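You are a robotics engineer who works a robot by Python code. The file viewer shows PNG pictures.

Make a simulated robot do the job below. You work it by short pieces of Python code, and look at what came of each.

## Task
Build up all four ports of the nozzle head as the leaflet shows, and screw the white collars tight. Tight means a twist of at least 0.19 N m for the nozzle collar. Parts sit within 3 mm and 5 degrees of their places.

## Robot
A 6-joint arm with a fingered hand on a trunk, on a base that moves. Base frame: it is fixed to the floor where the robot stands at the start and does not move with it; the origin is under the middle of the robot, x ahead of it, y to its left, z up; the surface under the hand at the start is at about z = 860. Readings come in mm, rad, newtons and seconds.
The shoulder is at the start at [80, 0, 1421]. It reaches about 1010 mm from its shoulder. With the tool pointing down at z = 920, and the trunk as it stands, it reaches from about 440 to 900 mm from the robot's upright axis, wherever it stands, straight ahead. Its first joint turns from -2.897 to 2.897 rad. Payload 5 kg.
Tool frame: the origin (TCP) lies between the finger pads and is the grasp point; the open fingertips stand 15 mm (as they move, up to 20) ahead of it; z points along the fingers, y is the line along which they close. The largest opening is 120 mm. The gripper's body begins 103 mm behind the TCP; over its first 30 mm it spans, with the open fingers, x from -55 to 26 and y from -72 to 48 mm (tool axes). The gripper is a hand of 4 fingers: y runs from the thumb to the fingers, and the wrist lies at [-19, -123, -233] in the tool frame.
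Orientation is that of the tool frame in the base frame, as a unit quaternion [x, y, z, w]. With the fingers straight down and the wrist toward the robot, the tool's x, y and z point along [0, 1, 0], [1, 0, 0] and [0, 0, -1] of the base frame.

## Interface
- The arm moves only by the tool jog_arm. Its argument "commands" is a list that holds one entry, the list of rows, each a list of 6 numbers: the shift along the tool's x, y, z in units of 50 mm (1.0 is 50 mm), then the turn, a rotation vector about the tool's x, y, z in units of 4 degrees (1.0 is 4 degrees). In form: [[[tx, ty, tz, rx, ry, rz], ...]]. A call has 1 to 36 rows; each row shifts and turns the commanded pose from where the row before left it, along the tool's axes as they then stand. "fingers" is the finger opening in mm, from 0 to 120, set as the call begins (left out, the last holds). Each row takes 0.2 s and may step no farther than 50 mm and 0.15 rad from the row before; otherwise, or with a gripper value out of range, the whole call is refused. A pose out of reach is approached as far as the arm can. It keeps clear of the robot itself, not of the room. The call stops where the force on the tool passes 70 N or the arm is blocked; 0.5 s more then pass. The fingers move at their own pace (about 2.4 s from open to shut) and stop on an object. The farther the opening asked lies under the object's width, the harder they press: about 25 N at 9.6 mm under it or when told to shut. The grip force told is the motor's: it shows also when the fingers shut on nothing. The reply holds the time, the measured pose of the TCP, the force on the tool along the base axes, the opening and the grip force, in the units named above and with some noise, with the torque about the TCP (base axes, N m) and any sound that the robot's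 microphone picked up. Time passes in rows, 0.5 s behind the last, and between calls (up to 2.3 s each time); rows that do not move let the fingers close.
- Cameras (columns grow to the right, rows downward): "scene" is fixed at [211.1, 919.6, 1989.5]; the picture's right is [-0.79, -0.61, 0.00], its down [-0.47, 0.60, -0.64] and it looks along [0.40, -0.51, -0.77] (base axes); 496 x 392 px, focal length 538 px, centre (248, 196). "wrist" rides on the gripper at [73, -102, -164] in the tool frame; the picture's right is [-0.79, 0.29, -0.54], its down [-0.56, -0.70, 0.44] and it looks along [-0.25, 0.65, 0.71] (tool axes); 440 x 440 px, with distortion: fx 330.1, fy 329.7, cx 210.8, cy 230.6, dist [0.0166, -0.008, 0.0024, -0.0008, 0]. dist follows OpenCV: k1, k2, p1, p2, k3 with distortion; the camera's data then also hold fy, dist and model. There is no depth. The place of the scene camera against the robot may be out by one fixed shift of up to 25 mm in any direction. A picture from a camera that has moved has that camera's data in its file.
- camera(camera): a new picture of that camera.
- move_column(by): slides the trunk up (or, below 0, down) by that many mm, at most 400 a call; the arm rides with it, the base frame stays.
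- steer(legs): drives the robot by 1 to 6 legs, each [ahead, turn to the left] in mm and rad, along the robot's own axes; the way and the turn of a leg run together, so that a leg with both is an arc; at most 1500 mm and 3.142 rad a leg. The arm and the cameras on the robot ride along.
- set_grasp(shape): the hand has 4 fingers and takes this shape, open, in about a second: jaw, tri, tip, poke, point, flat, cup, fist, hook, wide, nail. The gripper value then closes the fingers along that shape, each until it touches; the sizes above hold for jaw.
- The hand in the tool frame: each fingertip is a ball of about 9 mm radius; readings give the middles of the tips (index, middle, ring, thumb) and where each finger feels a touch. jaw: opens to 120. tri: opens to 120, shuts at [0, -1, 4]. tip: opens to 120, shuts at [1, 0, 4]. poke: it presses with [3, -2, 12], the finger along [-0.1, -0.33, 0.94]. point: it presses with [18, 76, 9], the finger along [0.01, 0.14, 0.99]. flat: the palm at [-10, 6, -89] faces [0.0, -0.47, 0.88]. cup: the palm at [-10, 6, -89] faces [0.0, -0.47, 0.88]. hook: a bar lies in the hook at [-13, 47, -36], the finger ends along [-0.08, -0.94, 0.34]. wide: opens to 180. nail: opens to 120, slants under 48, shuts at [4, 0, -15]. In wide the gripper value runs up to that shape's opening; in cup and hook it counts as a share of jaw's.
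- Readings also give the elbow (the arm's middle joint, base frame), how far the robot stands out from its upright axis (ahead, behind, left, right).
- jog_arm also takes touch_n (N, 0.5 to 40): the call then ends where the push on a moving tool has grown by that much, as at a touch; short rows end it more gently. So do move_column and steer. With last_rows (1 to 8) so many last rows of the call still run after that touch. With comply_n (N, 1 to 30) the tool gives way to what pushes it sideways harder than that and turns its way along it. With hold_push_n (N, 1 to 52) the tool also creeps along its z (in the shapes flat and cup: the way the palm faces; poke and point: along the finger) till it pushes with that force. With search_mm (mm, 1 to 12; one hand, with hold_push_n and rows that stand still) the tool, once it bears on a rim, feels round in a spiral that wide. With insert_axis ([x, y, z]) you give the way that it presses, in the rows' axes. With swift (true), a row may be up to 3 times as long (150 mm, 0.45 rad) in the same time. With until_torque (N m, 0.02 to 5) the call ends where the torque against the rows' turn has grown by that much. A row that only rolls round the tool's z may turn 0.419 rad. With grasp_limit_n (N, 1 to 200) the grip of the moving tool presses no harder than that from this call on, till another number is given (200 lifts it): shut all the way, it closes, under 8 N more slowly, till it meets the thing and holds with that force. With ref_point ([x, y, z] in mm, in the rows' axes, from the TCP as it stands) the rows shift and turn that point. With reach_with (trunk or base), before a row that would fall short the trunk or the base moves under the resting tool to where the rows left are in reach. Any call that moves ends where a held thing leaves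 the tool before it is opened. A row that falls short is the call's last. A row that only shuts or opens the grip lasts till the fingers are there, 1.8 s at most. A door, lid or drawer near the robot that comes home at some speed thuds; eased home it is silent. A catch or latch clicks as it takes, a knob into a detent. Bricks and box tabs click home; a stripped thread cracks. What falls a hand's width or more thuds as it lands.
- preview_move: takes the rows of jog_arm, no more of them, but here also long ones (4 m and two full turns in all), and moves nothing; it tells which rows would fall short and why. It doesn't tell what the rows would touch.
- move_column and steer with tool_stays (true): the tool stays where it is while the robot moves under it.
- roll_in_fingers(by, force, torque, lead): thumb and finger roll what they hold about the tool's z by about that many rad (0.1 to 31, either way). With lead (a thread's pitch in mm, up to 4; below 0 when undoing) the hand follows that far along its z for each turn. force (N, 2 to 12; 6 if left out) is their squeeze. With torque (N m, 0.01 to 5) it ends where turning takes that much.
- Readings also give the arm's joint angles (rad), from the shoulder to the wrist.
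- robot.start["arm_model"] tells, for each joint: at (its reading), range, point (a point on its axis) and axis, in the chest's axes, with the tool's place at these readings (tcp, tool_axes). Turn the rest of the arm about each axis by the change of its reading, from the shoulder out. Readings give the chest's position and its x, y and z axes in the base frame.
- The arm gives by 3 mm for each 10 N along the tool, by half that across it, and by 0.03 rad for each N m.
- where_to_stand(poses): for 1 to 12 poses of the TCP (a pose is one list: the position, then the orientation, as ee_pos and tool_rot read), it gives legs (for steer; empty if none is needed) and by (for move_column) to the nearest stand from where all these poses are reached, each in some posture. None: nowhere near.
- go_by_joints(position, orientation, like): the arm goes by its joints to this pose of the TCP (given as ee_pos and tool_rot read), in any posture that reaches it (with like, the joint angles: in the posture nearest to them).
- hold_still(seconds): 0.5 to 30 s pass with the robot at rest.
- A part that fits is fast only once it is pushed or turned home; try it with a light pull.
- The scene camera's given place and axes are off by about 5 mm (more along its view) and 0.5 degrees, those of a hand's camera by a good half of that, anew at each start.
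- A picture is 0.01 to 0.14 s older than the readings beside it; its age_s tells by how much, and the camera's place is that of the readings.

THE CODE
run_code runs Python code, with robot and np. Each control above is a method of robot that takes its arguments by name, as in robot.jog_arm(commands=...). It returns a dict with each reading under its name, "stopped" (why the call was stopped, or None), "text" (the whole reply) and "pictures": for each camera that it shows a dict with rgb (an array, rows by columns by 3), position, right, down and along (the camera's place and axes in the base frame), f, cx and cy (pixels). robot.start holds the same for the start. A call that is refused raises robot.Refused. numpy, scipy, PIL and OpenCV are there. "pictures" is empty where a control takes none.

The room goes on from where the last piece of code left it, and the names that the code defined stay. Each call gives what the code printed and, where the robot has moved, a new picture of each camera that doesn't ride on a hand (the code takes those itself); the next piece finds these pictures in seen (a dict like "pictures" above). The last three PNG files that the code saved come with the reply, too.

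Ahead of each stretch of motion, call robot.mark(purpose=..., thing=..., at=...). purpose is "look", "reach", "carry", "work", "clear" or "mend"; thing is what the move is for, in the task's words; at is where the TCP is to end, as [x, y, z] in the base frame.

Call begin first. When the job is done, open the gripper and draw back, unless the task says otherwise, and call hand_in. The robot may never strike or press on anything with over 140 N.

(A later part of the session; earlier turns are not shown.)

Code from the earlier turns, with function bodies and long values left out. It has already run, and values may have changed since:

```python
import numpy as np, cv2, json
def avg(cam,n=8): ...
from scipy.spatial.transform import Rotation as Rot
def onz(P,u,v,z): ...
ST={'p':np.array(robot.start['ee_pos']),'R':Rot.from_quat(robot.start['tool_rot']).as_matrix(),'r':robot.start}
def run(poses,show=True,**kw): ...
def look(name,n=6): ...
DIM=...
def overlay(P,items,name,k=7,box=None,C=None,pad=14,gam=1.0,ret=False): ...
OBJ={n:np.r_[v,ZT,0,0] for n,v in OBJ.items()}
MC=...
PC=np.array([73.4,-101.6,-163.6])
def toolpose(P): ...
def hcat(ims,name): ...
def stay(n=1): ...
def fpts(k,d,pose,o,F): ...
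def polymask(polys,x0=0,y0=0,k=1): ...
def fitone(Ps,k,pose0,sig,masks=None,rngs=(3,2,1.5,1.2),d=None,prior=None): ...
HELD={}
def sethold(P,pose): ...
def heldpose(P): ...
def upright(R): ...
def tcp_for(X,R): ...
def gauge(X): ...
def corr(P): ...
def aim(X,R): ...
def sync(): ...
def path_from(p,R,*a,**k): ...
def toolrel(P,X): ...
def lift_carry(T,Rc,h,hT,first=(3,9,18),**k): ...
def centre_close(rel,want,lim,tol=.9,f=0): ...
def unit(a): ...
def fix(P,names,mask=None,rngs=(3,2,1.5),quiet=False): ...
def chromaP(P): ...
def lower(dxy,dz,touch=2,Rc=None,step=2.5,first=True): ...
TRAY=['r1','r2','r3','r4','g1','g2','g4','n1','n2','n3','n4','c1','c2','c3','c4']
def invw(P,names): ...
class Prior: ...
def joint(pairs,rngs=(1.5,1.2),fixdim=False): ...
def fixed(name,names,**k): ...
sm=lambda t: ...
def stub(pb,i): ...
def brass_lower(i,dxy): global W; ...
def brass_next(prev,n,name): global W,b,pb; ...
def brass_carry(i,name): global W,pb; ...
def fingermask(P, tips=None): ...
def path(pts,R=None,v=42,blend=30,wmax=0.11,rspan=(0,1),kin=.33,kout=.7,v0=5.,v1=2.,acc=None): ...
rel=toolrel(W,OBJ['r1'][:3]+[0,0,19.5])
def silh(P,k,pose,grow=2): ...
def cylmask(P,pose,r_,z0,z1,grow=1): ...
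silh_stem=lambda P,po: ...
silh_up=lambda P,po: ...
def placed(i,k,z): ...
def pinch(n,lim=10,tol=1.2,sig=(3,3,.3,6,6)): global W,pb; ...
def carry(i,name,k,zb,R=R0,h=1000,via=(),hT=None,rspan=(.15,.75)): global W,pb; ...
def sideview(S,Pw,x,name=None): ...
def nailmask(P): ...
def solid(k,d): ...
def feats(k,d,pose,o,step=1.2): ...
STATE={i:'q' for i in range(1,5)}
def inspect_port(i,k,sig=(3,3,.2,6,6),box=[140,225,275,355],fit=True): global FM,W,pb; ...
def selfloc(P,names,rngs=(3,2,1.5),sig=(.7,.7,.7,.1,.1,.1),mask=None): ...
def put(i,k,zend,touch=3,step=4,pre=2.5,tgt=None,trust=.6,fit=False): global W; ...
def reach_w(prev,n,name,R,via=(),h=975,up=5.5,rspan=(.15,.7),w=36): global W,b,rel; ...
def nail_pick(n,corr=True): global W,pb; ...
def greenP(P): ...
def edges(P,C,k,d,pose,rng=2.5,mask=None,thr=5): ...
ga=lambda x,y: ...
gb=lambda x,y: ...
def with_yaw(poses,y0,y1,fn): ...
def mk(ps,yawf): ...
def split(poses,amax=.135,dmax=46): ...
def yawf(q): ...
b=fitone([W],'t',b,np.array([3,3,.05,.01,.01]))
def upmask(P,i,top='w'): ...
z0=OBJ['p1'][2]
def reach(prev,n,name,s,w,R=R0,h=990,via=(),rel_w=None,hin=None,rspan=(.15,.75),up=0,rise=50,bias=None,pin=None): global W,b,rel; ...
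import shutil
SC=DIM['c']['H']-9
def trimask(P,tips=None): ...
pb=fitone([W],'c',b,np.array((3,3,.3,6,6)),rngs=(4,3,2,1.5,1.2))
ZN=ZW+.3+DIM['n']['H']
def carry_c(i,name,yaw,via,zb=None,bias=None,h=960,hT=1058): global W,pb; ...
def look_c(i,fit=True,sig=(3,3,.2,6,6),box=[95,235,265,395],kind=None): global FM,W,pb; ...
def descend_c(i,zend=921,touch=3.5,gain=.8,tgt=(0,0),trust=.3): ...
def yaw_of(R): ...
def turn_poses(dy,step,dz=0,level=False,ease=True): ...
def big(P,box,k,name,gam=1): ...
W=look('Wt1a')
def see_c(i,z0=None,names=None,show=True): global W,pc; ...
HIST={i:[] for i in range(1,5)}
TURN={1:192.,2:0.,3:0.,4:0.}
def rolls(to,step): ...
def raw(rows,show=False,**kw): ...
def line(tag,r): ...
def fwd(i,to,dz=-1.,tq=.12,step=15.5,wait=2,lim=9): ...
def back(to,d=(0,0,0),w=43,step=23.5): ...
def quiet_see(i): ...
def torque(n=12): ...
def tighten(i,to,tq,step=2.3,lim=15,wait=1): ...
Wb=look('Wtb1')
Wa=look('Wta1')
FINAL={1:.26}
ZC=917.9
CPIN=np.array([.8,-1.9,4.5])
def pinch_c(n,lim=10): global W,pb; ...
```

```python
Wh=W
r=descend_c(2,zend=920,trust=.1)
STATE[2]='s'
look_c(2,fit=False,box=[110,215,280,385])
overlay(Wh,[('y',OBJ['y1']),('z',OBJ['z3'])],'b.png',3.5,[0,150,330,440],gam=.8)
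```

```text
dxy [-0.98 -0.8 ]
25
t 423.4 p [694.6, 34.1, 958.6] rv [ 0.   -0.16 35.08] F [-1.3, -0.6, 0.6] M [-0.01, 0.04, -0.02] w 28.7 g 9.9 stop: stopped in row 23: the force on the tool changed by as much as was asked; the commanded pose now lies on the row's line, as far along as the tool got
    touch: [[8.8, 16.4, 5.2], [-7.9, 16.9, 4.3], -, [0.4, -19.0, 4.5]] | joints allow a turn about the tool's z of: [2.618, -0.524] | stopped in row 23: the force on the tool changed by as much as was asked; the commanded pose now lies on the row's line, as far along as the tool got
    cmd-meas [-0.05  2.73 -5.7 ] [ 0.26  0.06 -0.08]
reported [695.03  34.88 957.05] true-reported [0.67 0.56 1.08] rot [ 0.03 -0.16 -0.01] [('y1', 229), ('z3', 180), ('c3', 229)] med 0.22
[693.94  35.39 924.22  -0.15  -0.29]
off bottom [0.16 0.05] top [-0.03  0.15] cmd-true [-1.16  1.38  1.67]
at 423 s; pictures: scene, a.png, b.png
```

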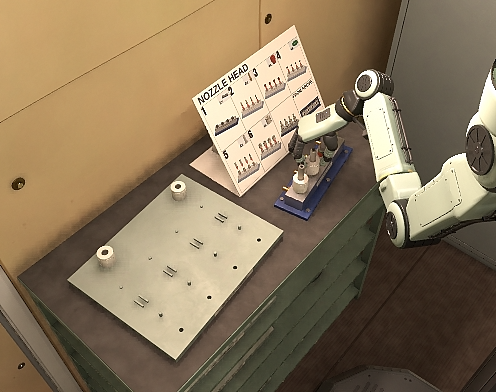

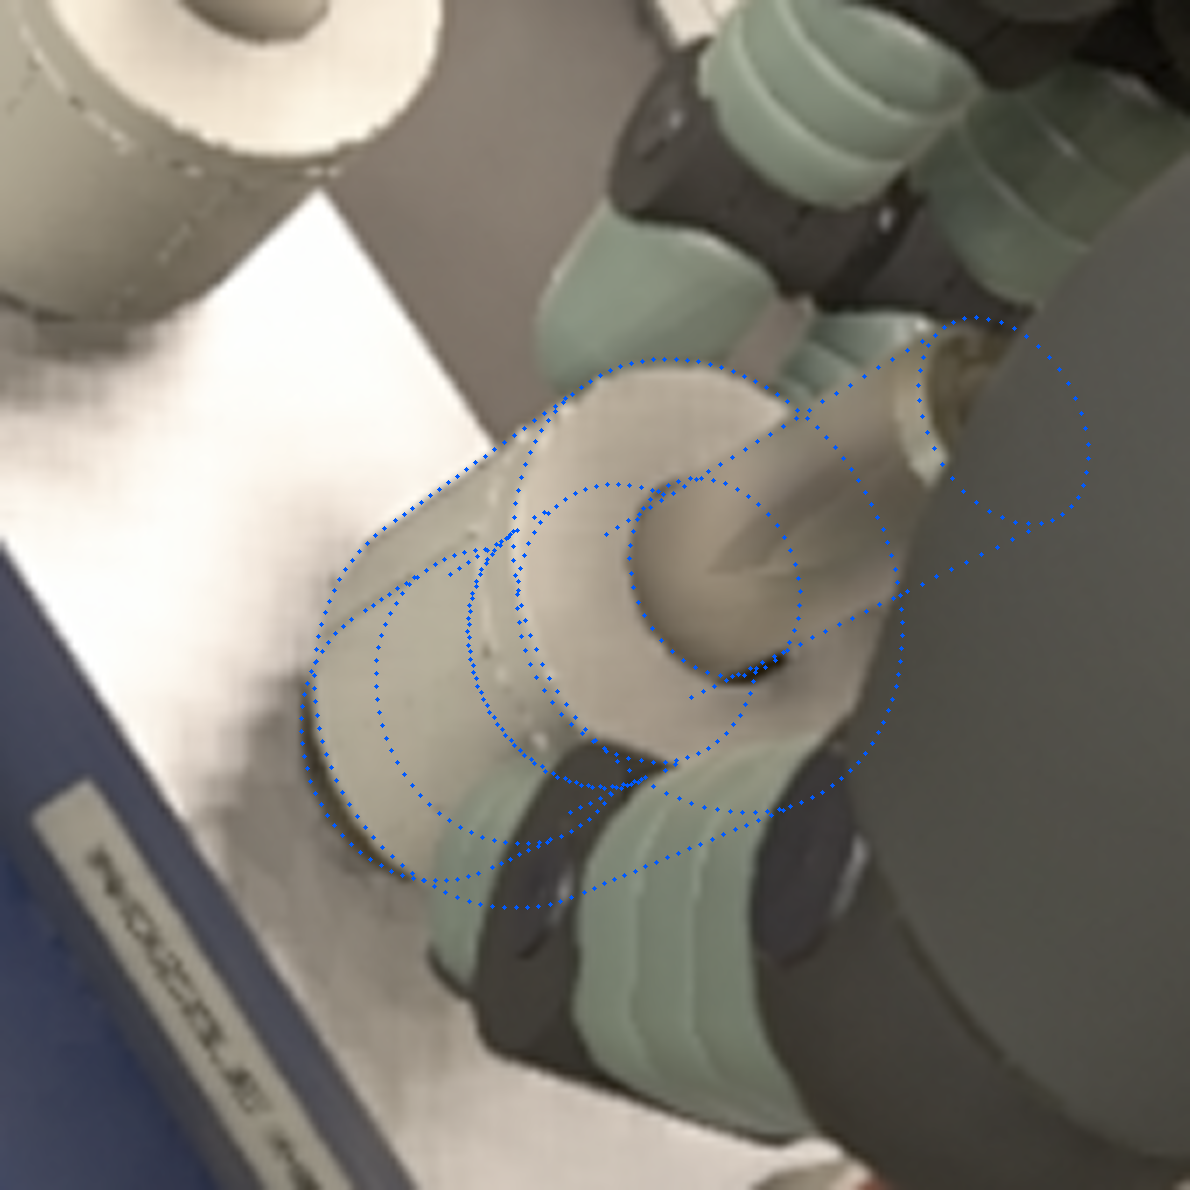

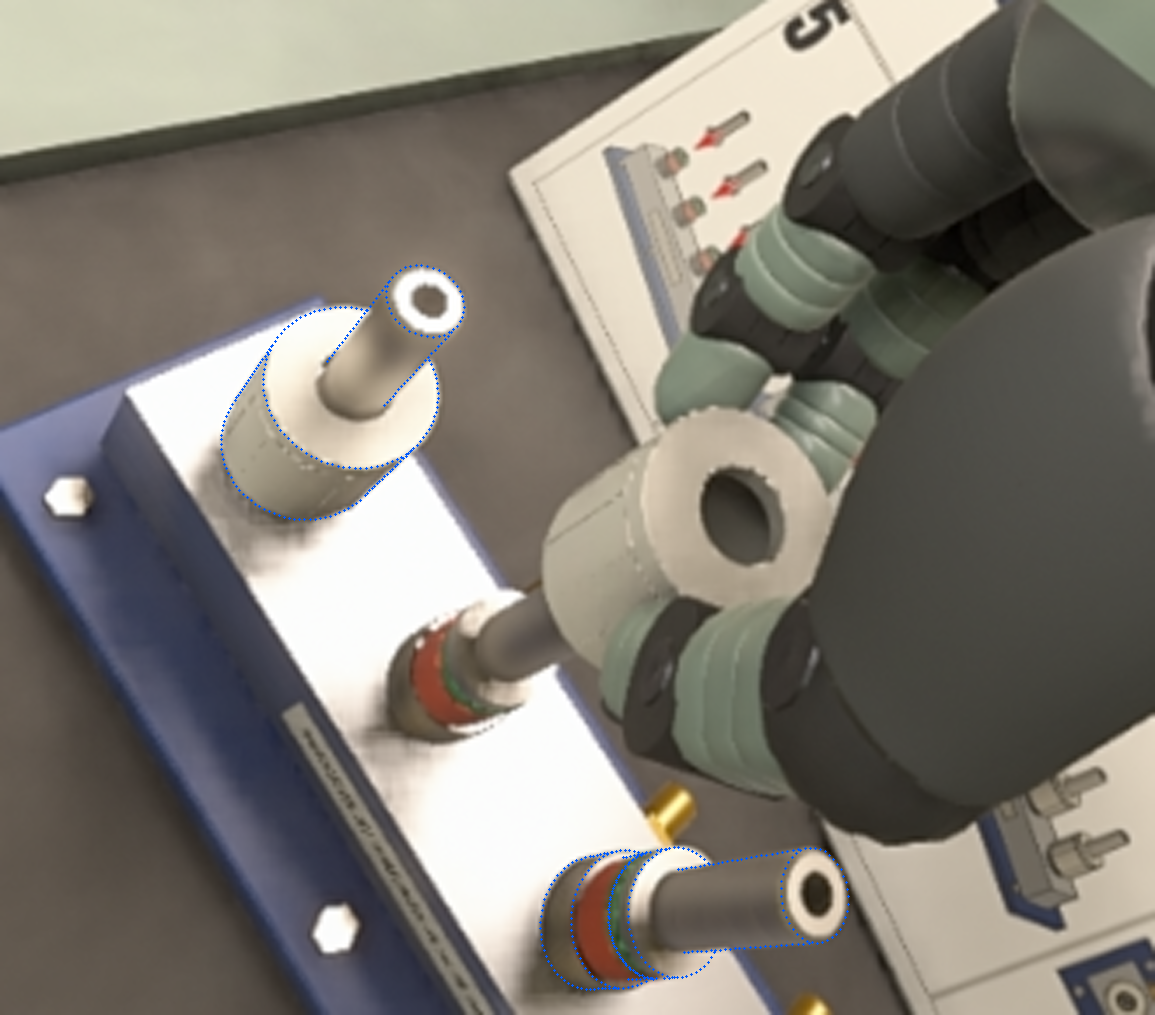

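```python
def start_thread(i,to=-27):
    robot.mark(purpose='work',thing='screw white collar %d onto port %d'%(i,i),at=(ST['cp']-[0,0,7]).tolist())
    y0=yaw_of(ST['R'])
    r=run(turn_poses(to-yaw_of(ST['cR']),8.3,level=True),show=False,hold_push_n=4,until_torque=.15); line('start',r); TURN[i]+=y0-yaw_of(ST['R'])
    return r
r=start_thread(2)
assert not r['stopped']
r=back(54,(0,0,.6)); see_c(2,924); HIST[2].append((TURN[2],pc[2]))
big(W,[0,0,440,440],2.5,'w.png',.75)
S=avg('scene',10); big(S,[265,105,375,225],9,'s.png',.8)
```

```text
start t 425.4 p [696.7, 33.6, 958.0] yaw -27.0 F [-2.2, -1.4, 4.3] Mz 0.03 w 29.1 g 9.7 touch: [[8.7, 15.7, 3.8], [-7.8, 16.9, 3.8], -, [1.1, -18.5, 4.4]]  []
back t 428.0 p [696.5, 33.9, 956.8] yaw 54.0 F [0.9, -0.3, -0.6] Mz 0.03 w 42.8 g 0.1   []
reported [696.56  34.07 956.76] true-reported [ 0.55  1.25 -0.15] rot [ 0.01 -0.08 -0.03] [('y1', 242), ('z3', 150), ('c3', 224), ('c4', 135)] med 0.27
c pose [693.94  35.09 923.16  -0.48  -0.28] sd [0.28 0.21 0.55 0.29 0.24] n [132] med [0.12]
collar off [ 0.16 -0.25] bottom 923.1574038997894 grip pt in tool [ 2.47 -2.06  5.08] cmd-true [-2.    0.95  3.79]
at 428 s; pictures: scene, a.png, w.png, s.png
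```

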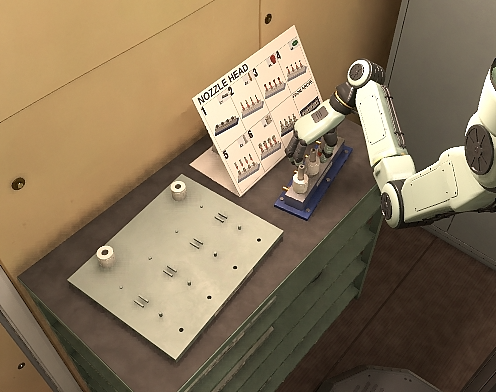

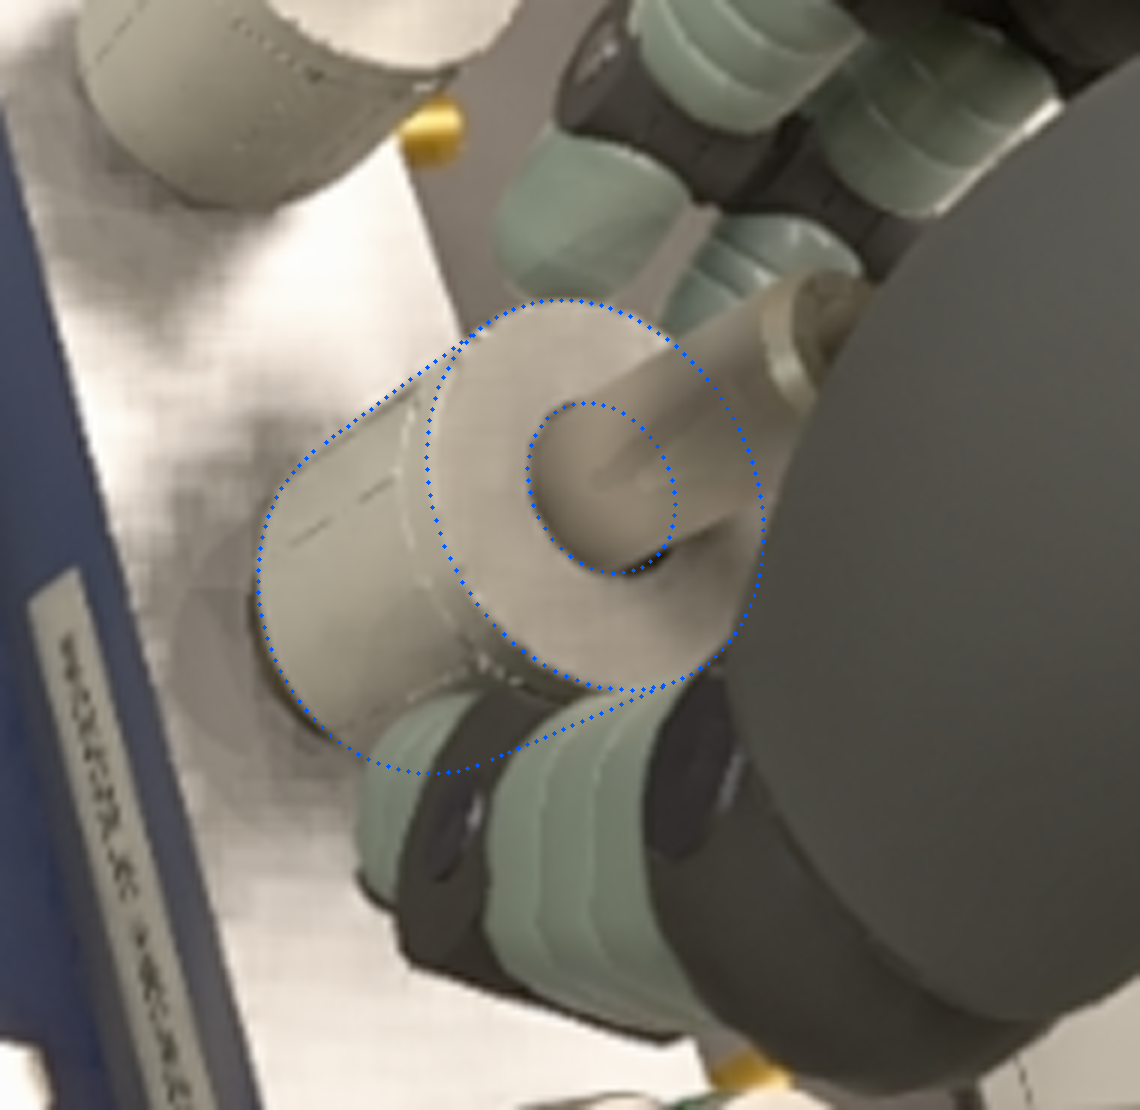

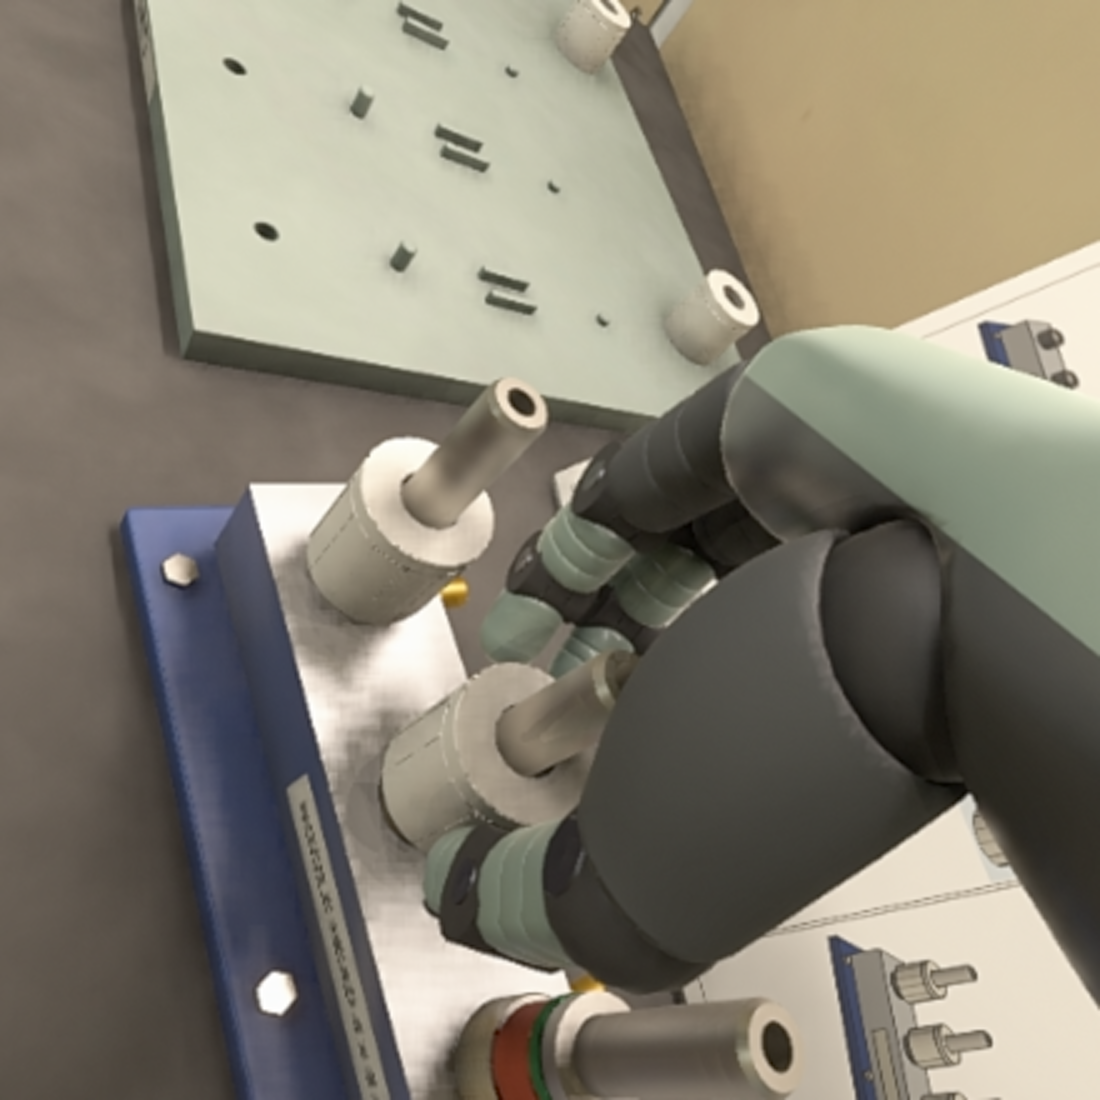

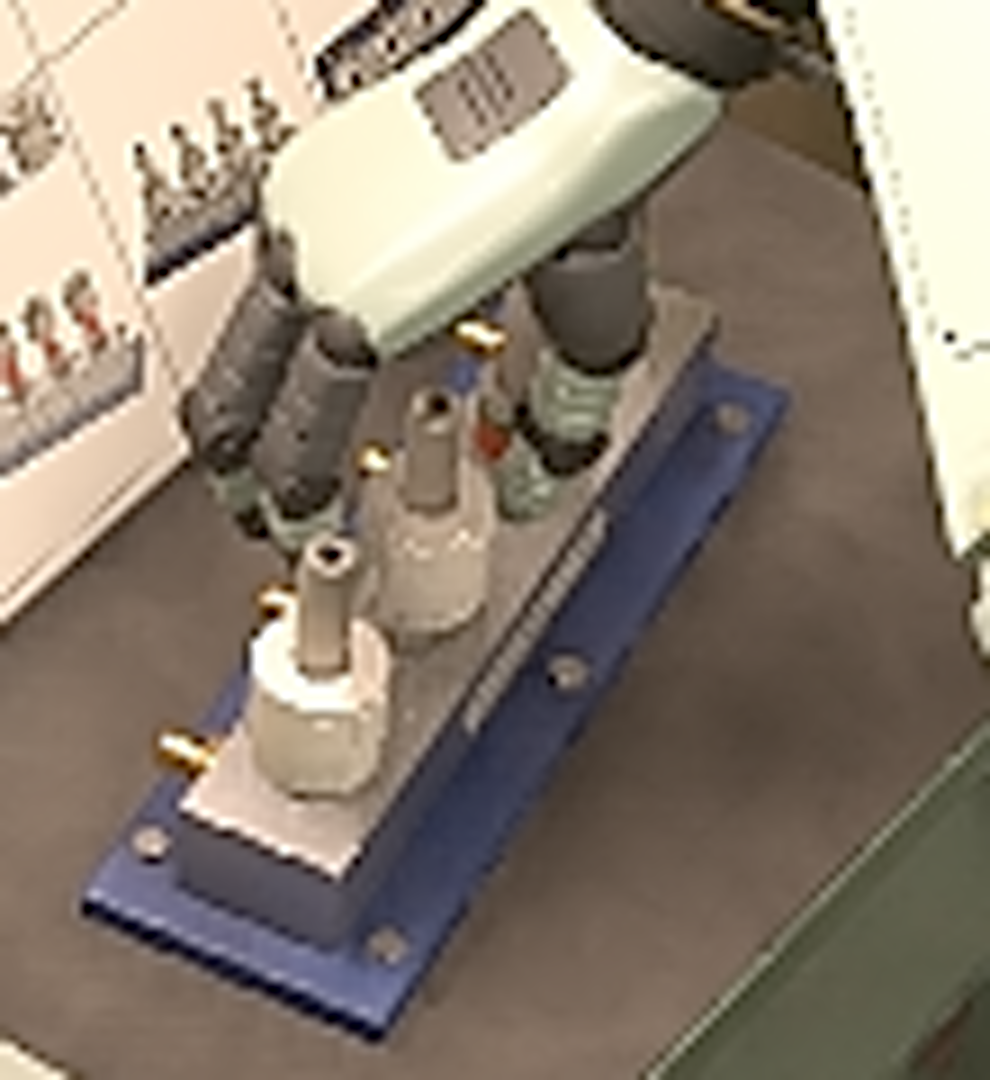

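```python
def fwd(i,to,dz=-.5,tq=.12,step=15.5,lim=9,d=(0,0,0)):
    y0=yaw_of(ST['R']); d=ST['cR'].T@np.array(d,float)/50
    rows=[[*d,0,0,0],[0]*6,[0,0,-dz/50,0,0,0]]+[[0,0,0,0,0,a/4] for a in rolls(to,step)]
    r=raw(rows,fingers=0,until_torque=tq,grasp_limit_n=lim); TURN[i]+=y0-yaw_of(ST['R']); line('fwd',r)
    if r['stopped']: sync()
    return r
def rundown(i,hi,lo,n,d0=(0,0,0),slow_from=930):
    d=np.array(d0,float); E=[]
    for k in range(n):
        early=TURN[i]<250; span=yaw_of(ST['cR'])-lo
        r=fwd(i,lo,dz=-(span/180+(.6 if early else 0)),step=15.5 if TURN[i]+span<slow_from+90 else 9.8,d=d)
        if r['stopped'] or r['moment'][2]>.1: return r
        r=back(hi,(0,0,.6 if early else 0)); g=quiet_see(i)
        if 'touch' in r['text'] or np.abs(pc[3:]).max()>2: print('CHECK'); return r
        E.append(ST['cR']@(g-[1.2,-1.6,4.5])); d=np.zeros(3)
        if len(E)>=3:
            m=np.mean(E,0)
            if np.linalg.norm(m[:2])>1.1 or abs(m[2])>1.5: d=m*.8; E=[]; print('   shift',d)
    return r
r=rundown(2,60,-27,6,d0=(-1.4,-.2,0))
```

```text
fwd t 430.5 p [694.1, 32.0, 956.3] yaw -27.1 F [-3.1, -1.6, -0.8] Mz 0.05 w 30.7 g 9.0 touch: [[8.1, 18.3, 5.9], [-8.1, 18.1, 4.4], -, [1.2, -18.6, 3.7]]  []
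back t 433.2 p [696.0, 33.6, 955.4] yaw 60.0 F [-0.1, 0.3, -0.8] Mz 0.03 w 41.1 g 0.0   []
   turned 143 bottom 922.84 off [-0.14  0.03] tilt [-0.11  0.05] in tool [ 1.7  -0.81  4.94]
fwd t 436.1 p [694.8, 35.3, 955.0] yaw -27.1 F [-0.8, 1.3, -0.2] Mz 0.04 w 30.2 g 9.3 touch: [[9.2, 16.4, 5.3], [-7.5, 18.7, 3.9], -, [-1.4, -19.4, 3.7]]  []
back t 438.8 p [695.0, 32.2, 954.7] yaw 60.2 F [-0.7, 0.4, 0.0] Mz 0.02 w 42.6 g 0.0   []
   turned 230 bottom 922.48 off [-0.03  0.03] tilt [ 0.1  -0.14] in tool [ 2.26 -0.76  4.45]
fwd t 441.6 p [694.3, 33.8, 955.0] yaw -27.5 F [0.0, 0.8, 0.5] Mz 0.03 w 31.1 g 8.2 touch: [[8.0, 17.4, 4.9], [-6.7, 18.0, 4.4], -, [-0.2, -19.6, 1.7]]  []
back t 444.4 p [693.2, 33.9, 954.8] yaw 59.9 F [-0.1, 0.4, -0.6] Mz -0.02 w 42.5 g 0.1   []
   turned 318 bottom 922.32 off [-0.05 -0.02] tilt [-0.09 -0.24] in tool [ 0.42 -0.83  5.11]
fwd t 447.3 p [694.4, 33.5, 954.4] yaw -27.3 F [0.1, 2.0, 0.4] Mz 0.03 w 30.6 g 8.8 touch: [[8.4, 17.0, 4.8], [-9.4, 17.1, 4.3], -, [0.5, -18.7, 3.0]]  []
back t 449.8 p [694.5, 33.8, 955.0] yaw 60.2 F [1.0, -0.2, 0.2] Mz -0.05 w 43.4 g 0.0   []
   turned 405 bottom 921.33 off [ 0.13 -0.22] tilt [-0.35 -0.06] in tool [ 1.28 -0.83  4.98]
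fwd t 452.5 p [694.5, 34.3, 954.5] yaw -27.3 F [1.2, 0.6, -0.6] Mz 0.04 w 30.8 g 6.0 touch: [[8.1, 17.3, 5.0], [-8.1, 17.3, 3.9], -, [-0.8, -18.7, 3.2]]  []
back t 455.0 p [694.6, 34.0, 954.5] yaw 60.0 F [0.7, -0.2, -0.1] Mz 0.01 w 43.7 g 0.1   []
   turned 493 bottom 920.40 off [0.21 0.15] tilt [-0.09  0.01] in tool [ 1.6  -0.68  5.1 ]
fwd t 457.7 p [694.8, 32.9, 953.4] yaw -27.1 F [-0.2, 1.8, -0.6] Mz 0.08 w 31.3 g 9.0 touch: [[7.4, 18.6, 5.1], [-7.5, 17.4, 3.6], -, [1.5, -19.2, 3.1]]  []
back t 460.2 p [694.7, 34.1, 952.8] yaw 60.0 F [0.1, 0.3, 0.0] Mz 0.06 w 42.9 g 0.1   []
   turned 580 bottom 920.49 off [0.02 0.14] tilt [ 0.11 -0.13] in tool [ 1.02 -0.89  4.2 ]
at 460 s; pictures: scene, a.png
```

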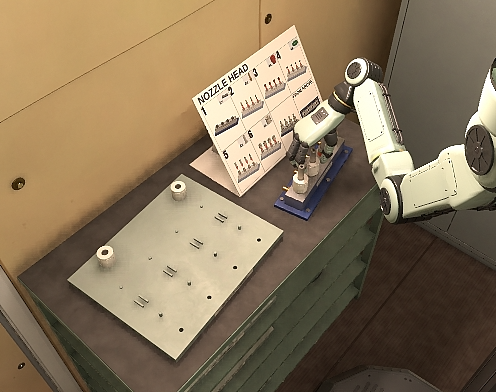

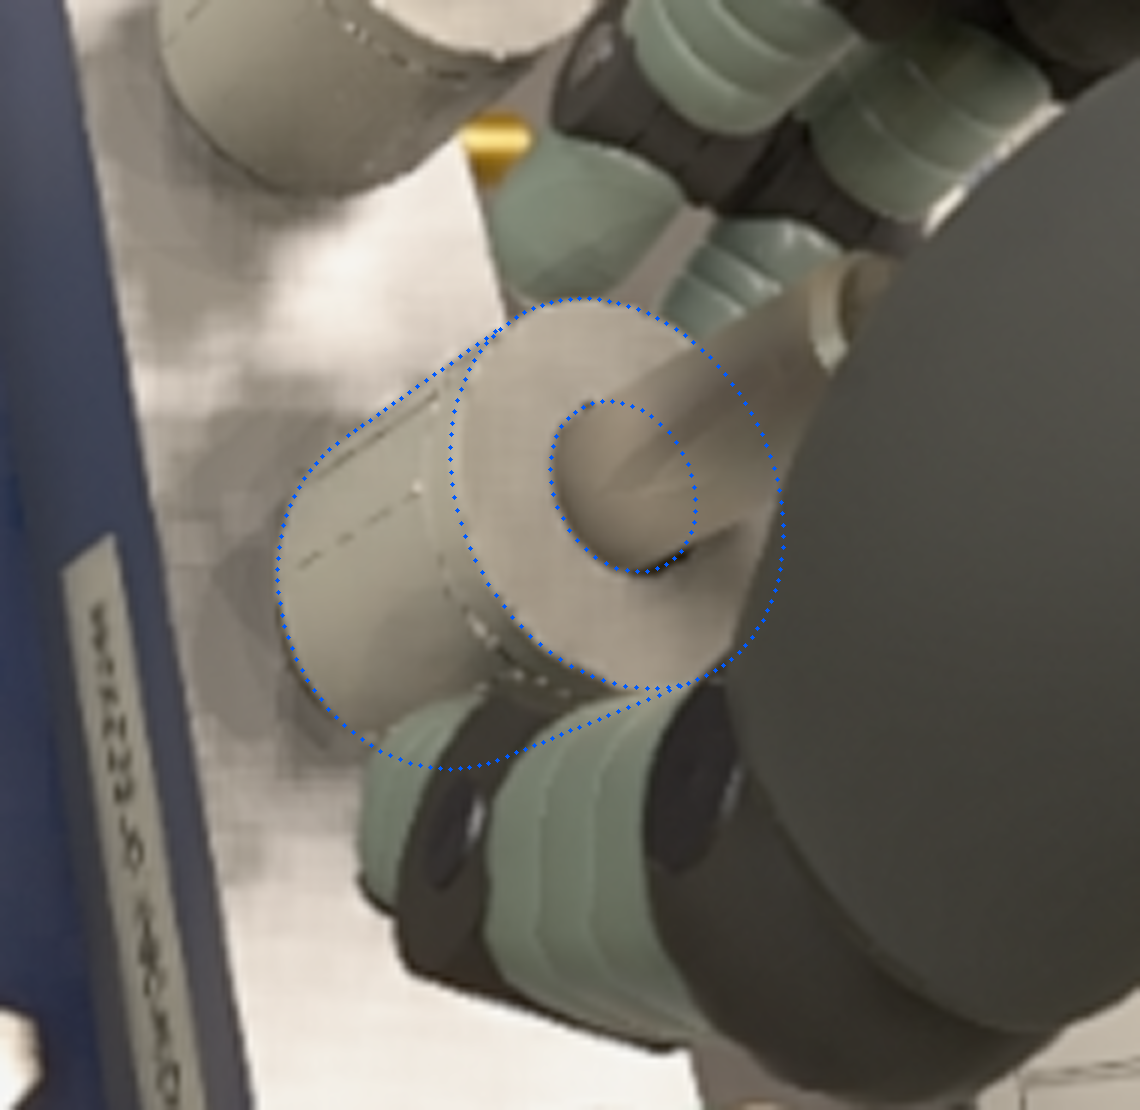

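```python
C0={'position':PC,'right':MC[:,0],'down':MC[:,1],'along':MC[:,2],**{k:W[k] for k in('f','fy','cx','cy','dist')}}
def onx(u,v,x):
    a=onz(C0,u,v,0.); d=a-PC; return PC+d*(x-PC[0])/d[0]
tp,tR=toolpose(W); nb=tR.T@(np.r_[OBJ['p1'][:2],ZC+37.4]-tp)
for nm,(u,v) in (('DIP',(525/2.5-.5,560/2.5-.5)),('PIP',(593/2.5-.5,477/2.5-.5))):
    X=onx(u,v,20.); print(nm,X,'to neighbour axis',np.linalg.norm((X-nb)[:2]),'above collar top',nb[2]-X[2])
    assert np.linalg.norm((X-nb)[:2])>15
r=rundown(2,58,-27,8)
```

```text
DIP [20.   48.95 -3.57] to neighbour axis 22.84519345055163 above collar top 1.2936931047921774
PIP [ 20.    64.15 -28.73] to neighbour axis 25.278056483566864 above collar top 26.458686115150904
fwd t 463.1 p [695.4, 34.0, 953.3] yaw -27.2 F [0.2, 2.0, -0.3] Mz 0.04 w 31.7 g 9.0 touch: [[7.9, 16.0, 4.8], [-8.6, 17.0, 4.5], -, [0.5, -19.9, 3.0]]  []
back t 465.6 p [695.2, 34.8, 953.1] yaw 58.0 F [1.1, -0.6, 0.9] Mz -0.02 w 43.4 g 0.0   []
   turned 667 bottom 920.17 off [0.02 0.06] tilt [ 0.   -0.28] in tool [ 0.78 -1.25  4.25]
fwd t 468.3 p [694.6, 33.8, 953.7] yaw -27.5 F [1.4, -1.0, 0.5] Mz 0.05 w 30.5 g 9.1 touch: [[9.5, 15.8, 5.3], [-8.9, 17.2, 5.0], -, [-1.9, -19.7, 2.4]]  []
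back t 470.8 p [695.3, 33.9, 952.8] yaw 58.1 F [0.6, -1.1, -0.5] Mz 0.03 w 43.5 g 0.0   []
   turned 752 bottom 919.70 off [-0.06 -0.01] tilt [-0.06 -0.23] in tool [ 1.3  -0.67  3.97]
fwd t 473.7 p [695.2, 34.1, 952.8] yaw -27.5 F [-0.6, 1.8, -0.1] Mz 0.03 w 29.9 g 8.6 touch: [[8.8, 16.7, 5.2], [-8.0, 18.5, 3.6], -, [-0.7, -19.1, 3.5]]  []
back t 476.2 p [695.0, 34.2, 952.3] yaw 57.7 F [0.3, -0.7, 0.4] Mz 0.02 w 43.1 g 0.0   []
   turned 838 bottom 919.29 off [ 0.01 -0.12] tilt [-0.12 -0.15] in tool [ 0.88 -1.    4.79]
fwd t 478.9 p [695.5, 34.2, 952.0] yaw -27.5 F [1.0, 0.8, 0.2] Mz 0.01 w 28.0 g 6.6 touch: [[8.1, 16.7, 5.3], [-8.1, 17.0, 5.6], -, [-0.1, -19.0, 4.1]]  []
back t 481.5 p [694.4, 34.3, 950.8] yaw 58.0 F [-0.4, 0.3, 0.6] Mz 0.0 w 43.3 g 0.1   []
   turned 923 bottom 918.60 off [ 0.16 -0.06] tilt [-0.23 -0.17] in tool [ 0.66 -1.08  4.83]
fwd t 484.2 p [694.6, 33.4, 951.5] yaw -27.2 F [-1.8, -0.6, 0.4] Mz 0.05 w 30.3 g 8.8 touch: [[8.0, 18.4, 4.8], [-9.5, 17.1, 4.2], -, [1.1, -19.0, 3.7]]  []
back t 486.7 p [694.7, 33.3, 951.0] yaw 58.2 F [-0.9, 0.4, -0.6] Mz 0.0 w 41.5 g 0.1   []
   turned 1008 bottom 918.22 off [ 0.01 -0.05] tilt [-0.17 -0.18] in tool [ 1.09 -0.71  4.  ]
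fwd t 490.2 p [694.3, 33.9, 949.7] yaw -26.8 F [-0.4, 1.0, -0.5] Mz 0.08 w 30.2 g 9.2 touch: [[8.7, 17.4, 4.9], [-8.0, 18.5, 4.6], -, [-2.1, -19.4, 3.5]]  []
back t 493.0 p [694.5, 33.9, 950.2] yaw 58.1 F [-1.7, -0.1, 0.1] Mz -0.01 w 41.7 g 0.1   []
   turned 1093 bottom 917.64 off [ 0.1  -0.17] tilt [-0.29 -0.33] in tool [ 0.52 -1.21  4.57]
fwd t 495.6 p [694.1, 32.8, 950.2] yaw 39.8 F [1.9, -2.0, 1.4] Mz 0.11 w 29.7 g 9.3 touch: [[7.7, 19.4, 4.0], [-8.8, 16.7, 3.5], -, [-1.9, -17.7, 2.7]] stopped in row 6: the torque grew by the amount asked; the commanded pose is now the measured one []
at 496 s; pictures: scene, a.png
```

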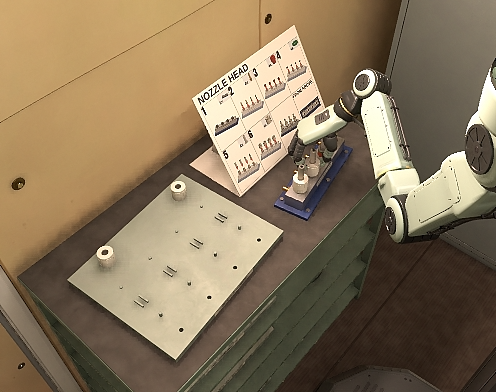

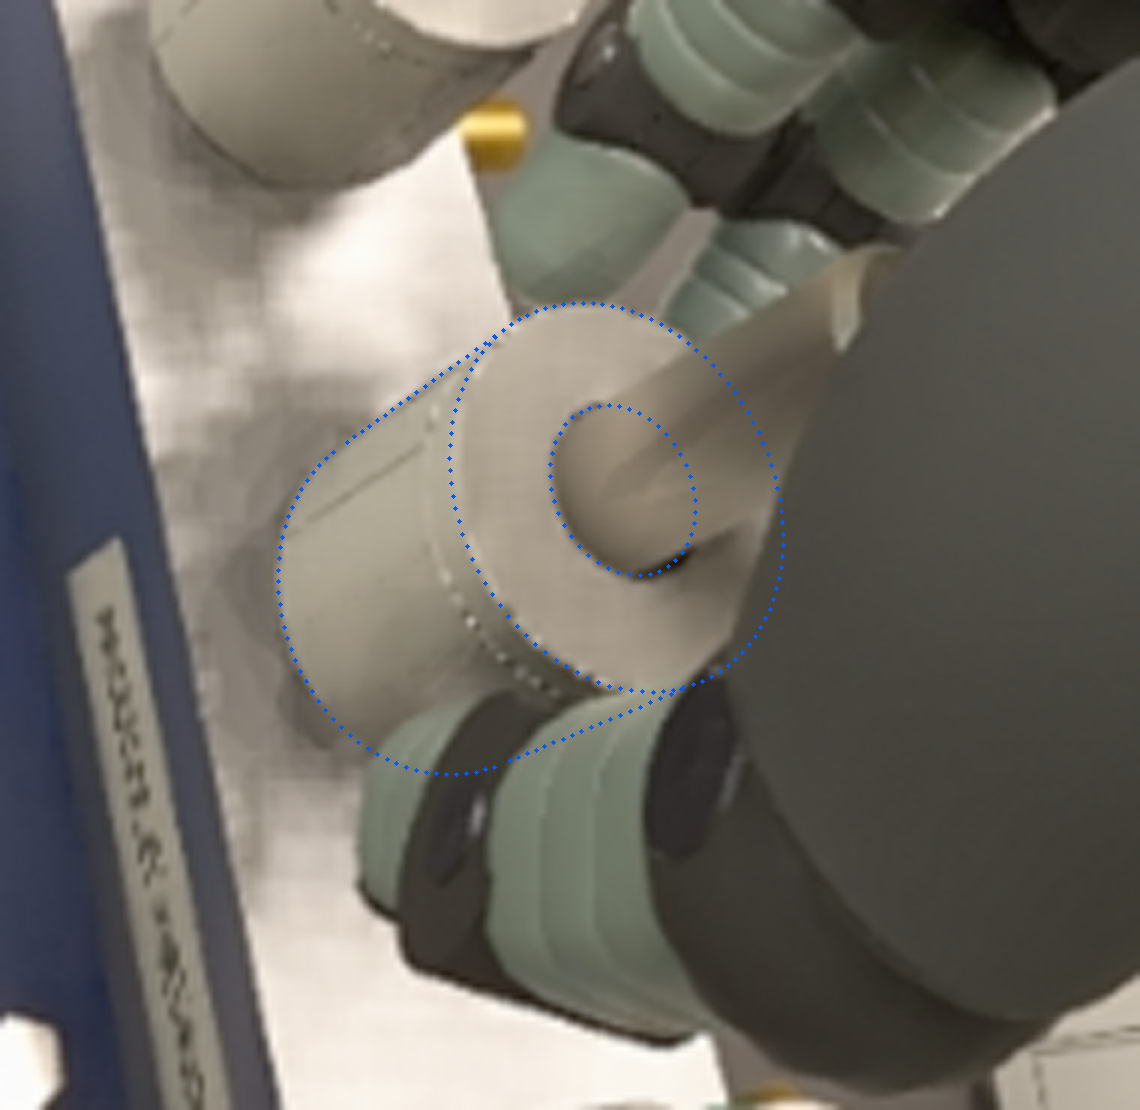

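```python
r=tighten(2,yaw_of(ST['cR'])-23,.19)
look_c(2,fit=False,box=[110,215,280,385],kind='y') if False else None
```

```text
tight t 498.3 p [694.1, 32.5, 950.3] yaw 29.3 F [0.1, -1.2, 0.8] Mz 0.35 w 28.4 g 15.3 touch: [[8.7, 18.0, 5.1], [-9.0, 16.1, 3.7], -, [-0.1, -17.3, 3.2]] stopped in row 7: the torque grew by the amount asked; the commanded pose is now the measured one []
[0.01, 0.0, 0.35] [[10.6, 23.6, 4.7], [-11.7, 23.0, 4.3], [-32.9, -5.4, -78.0], [-0.8, -24.4, 3.6]]
at 498 s; pictures: scene
```

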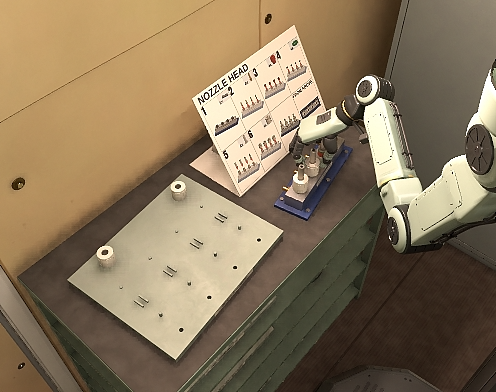

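```python
FINAL[2]=.35
def release_c(i,w=56):
    robot.mark(purpose='clear',thing='white collar on port %d'%i,at=np.r_[ST['cp'][:2],1020].tolist())
    r=run(stay(1),fingers=w); see_c(i,917.9); STATE[i]='y'
    tp,tR=toolpose(W); ST['cR']=Rot.from_rotvec(np.radians([0,.3,.15])).as_matrix()@ST['R']; ST['cp']=tp+[.3,1.8,1.2]
    return r
release_c(2); shutil.copy('a.png','b.png')
reach(None,'c3','white collar 3',SC,56,h=990,via=[np.array([785,262,1035.])],hin=975,rise=101,bias=[-1.2,2.3,1.],pin=CPIN,rspan=(.25,.75))
```

```text
t 499.9 p [693.7, 32.6, 951.3] rv [ 0.41 -0.08 28.66] F [0.2, 0.9, -0.6] M [-0.01, 0.01, 0.01] w 55.4 g 0.1 stop: None
    mean force: [0.6, -0.47, 0.05] | joints allow a turn about the tool's z of: [2.618, -0.698]
    cmd-meas [ 0.4 -0.1 -1. ] [ 0.1  -0.06  0.67]
reported [693.86  34.55 950.33] true-reported [ 0.62  0.06 -0.42] rot [-0.01 -0.08 -0.  ] [('y1', 221), ('z3', 115), ('c3', 227)] med 0.23
c pose [693.55  35.25 918.05   0.09  -0.16] sd [0.26 0.12 0.46 0.22 0.24] n [165] med [0.21]
collar off [-0.23 -0.08] bottom 918.0515395759934 grip pt in tool [ 0.99 -0.54  3.51] cmd-true [-0.39 -2.11  0.39]
t 504.5 p [944.3, 290.7, 912.6] rv [-0.32 -0.16  0.16] F [-0.5, -0.2, 0.3] M [0.01, -0.01, -0.03] w 55.7 g 0.1 stop: None
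    joints allow a turn about the tool's z of: [1.396, -1.047]
    cmd-meas [-0.6   2.64 -0.56] [ 0.32  0.16 -0.16]
reported [944.68 290.97 911.88] true-reported [-0.25 -0.    0.13] rot [ 0.    0.01 -0.01] [('c3', 174)] med 0.27
c pose [943.   291.85 878.18  -0.    -0.  ] sd [0.07 0.07 0.05 0.01 0.01] n [172] med [0.25]
cmd-true [-0.72  2.38  0.03] in tool [ 0.92 -1.45  5.47]
at 505 s; pictures: scene, b.png, a.png
```

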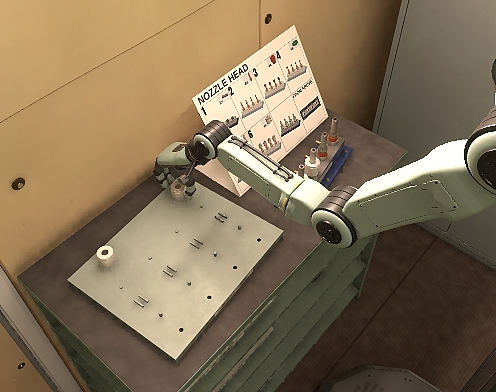

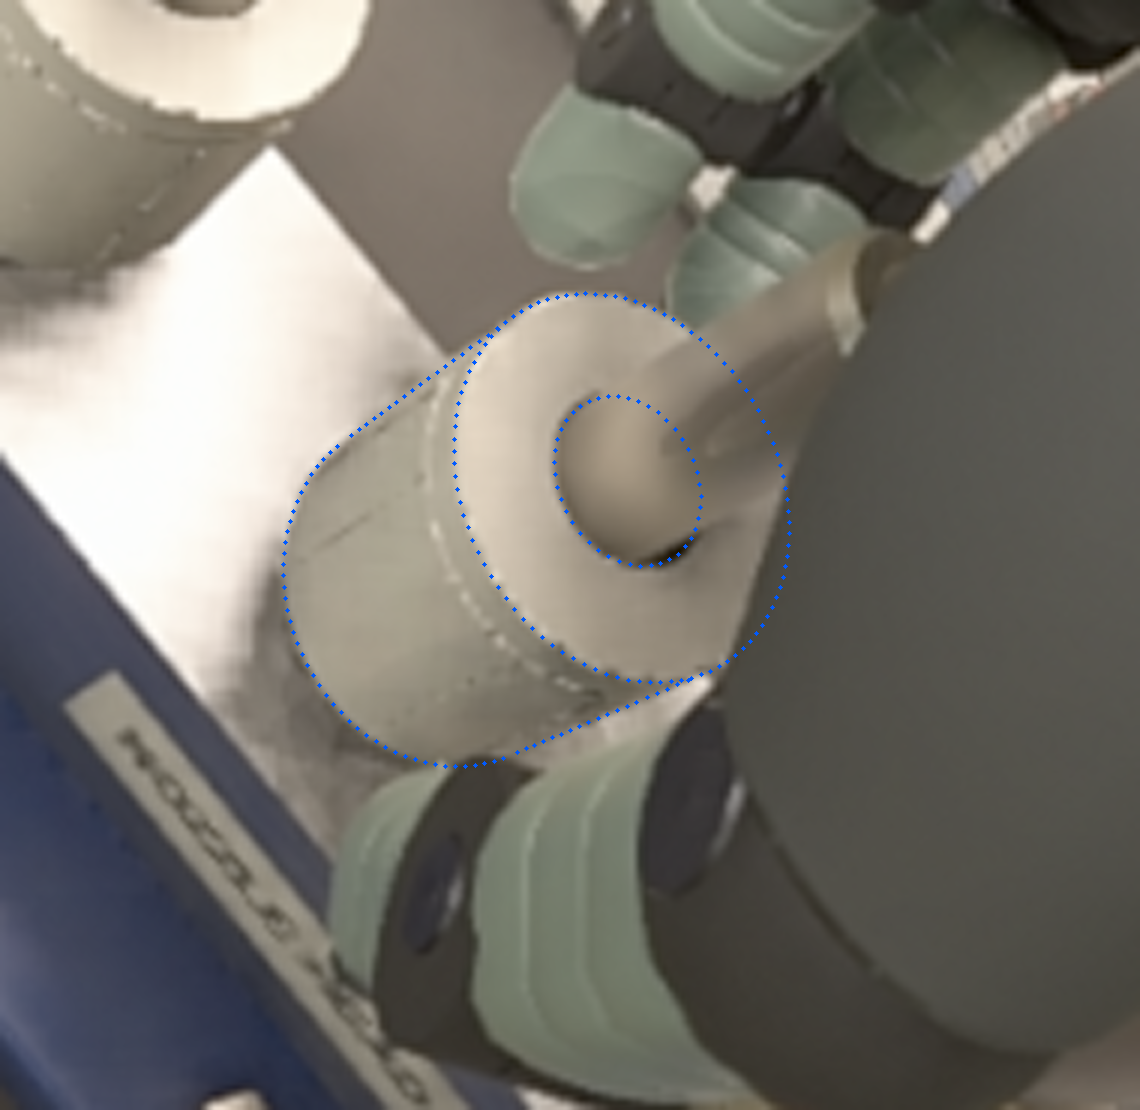

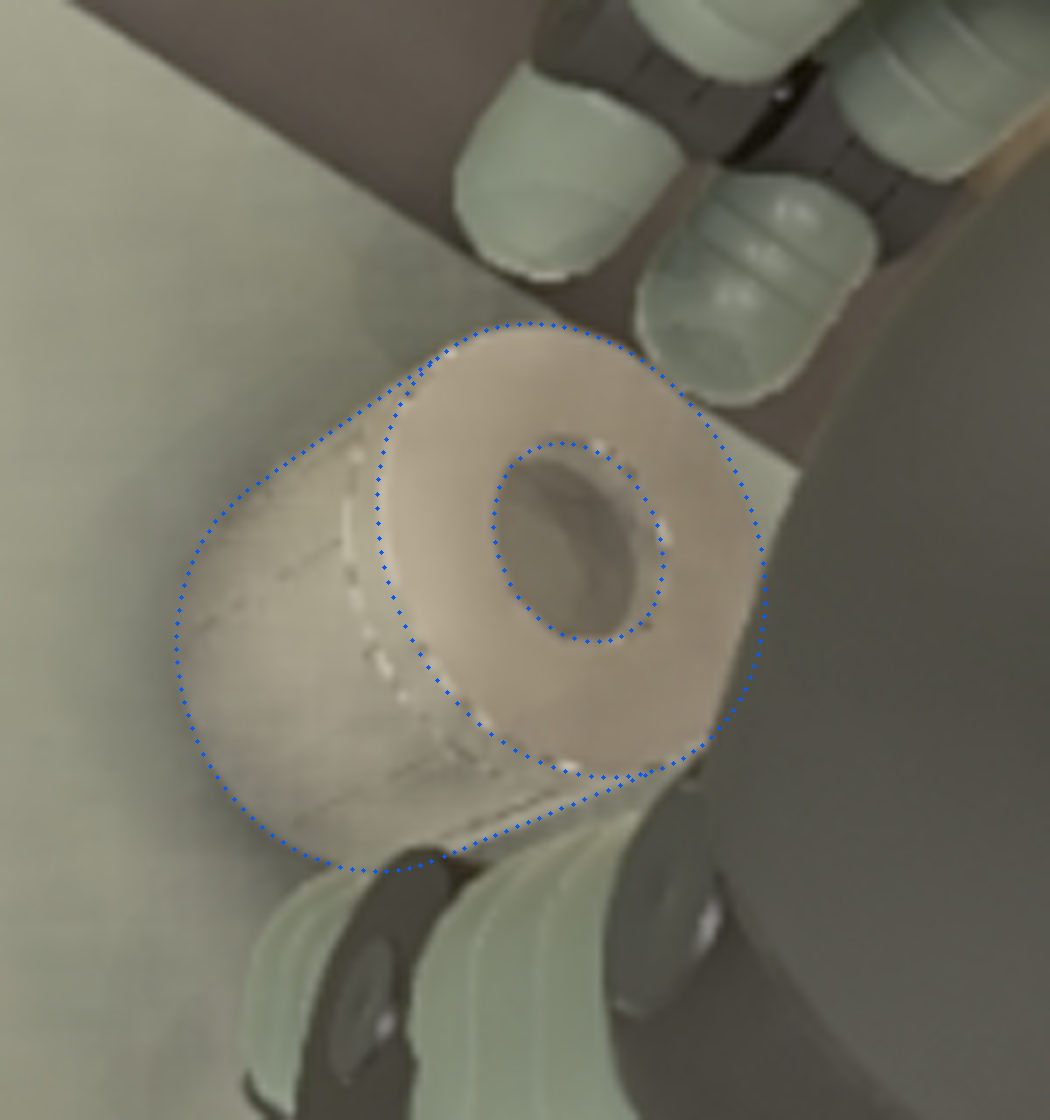

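```python
pinch_c('c3')
assert np.abs(np.degrees(HELD['a'][:2])).max()<4
BIAS=np.array([-.3,1.6,1.])
carry_c(3,'white collar 3',42,[np.array([785,268,1040.]),np.array([735,100,1058.])],h=965)
```

```text
t 506.4 p [944.5, 290.6, 912.7] rv [-0.16 -0.32  0.16] F [-0.5, 0.3, -1.1] M [0.02, 0.04, -0.03] w 31.5 g 9.2 stop: None
    mean force: [0.22, -0.09, -0.02] | touch: [[8.2, 19.1, 4.7], [-9.6, 18.2, 5.0], -, [2.0, -19.3, 4.2]] | joints allow a turn about the tool's z of: [1.396, -1.047]
    cmd-meas [-0.8   2.74 -0.66] [ 0.16  0.32 -0.16]
c pose [944.17 291.7  877.75  -0.1    0.52] sd [0.29 0.21 0.39 0.3  0.31] n [133] med [0.13]
held [ 1.02 -0.87 34.28] axis deg [-0.21  0.82]
t 510.7 p [704.1, -34.1, 1038.6] rv [-0.08 -1.24 41.69] F [0.1, 0.5, 0.0] M [0.05, -0.01, 0.0] w 31.1 g 10.4 stop: None
    touch: [[6.3, 18.2, 5.2], [-9.2, 18.6, 4.4], -, [2.2, -18.1, 3.9]] | joints allow a turn about the tool's z of: [2.618, -0.175]
    cmd-meas [-0.59  3.31  1.05] [0.03 0.41 0.31]
reported [ 703.21  -33.33 1039.24] true-reported [0.56 0.59 0.22] rot [ 0.01 -0.08  0.08] [('y1', 240), ('y2', 235), ('z3', 209), ('z4', 245)] med 0.31
c pose [ 703.01  -32.13 1005.18    0.29   -0.07] sd [0.18 0.15 0.18 0.28 0.23] n [153] med [0.1]
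held [ 1.24 -0.87 34.27] axis deg [-0.63  0.93]
off bottom [ 0.09 -0.15] top [ 0.05 -0.34] cmd-true [-0.27  1.95  0.19]
at 511 s; pictures: scene, b.png, a.png
```

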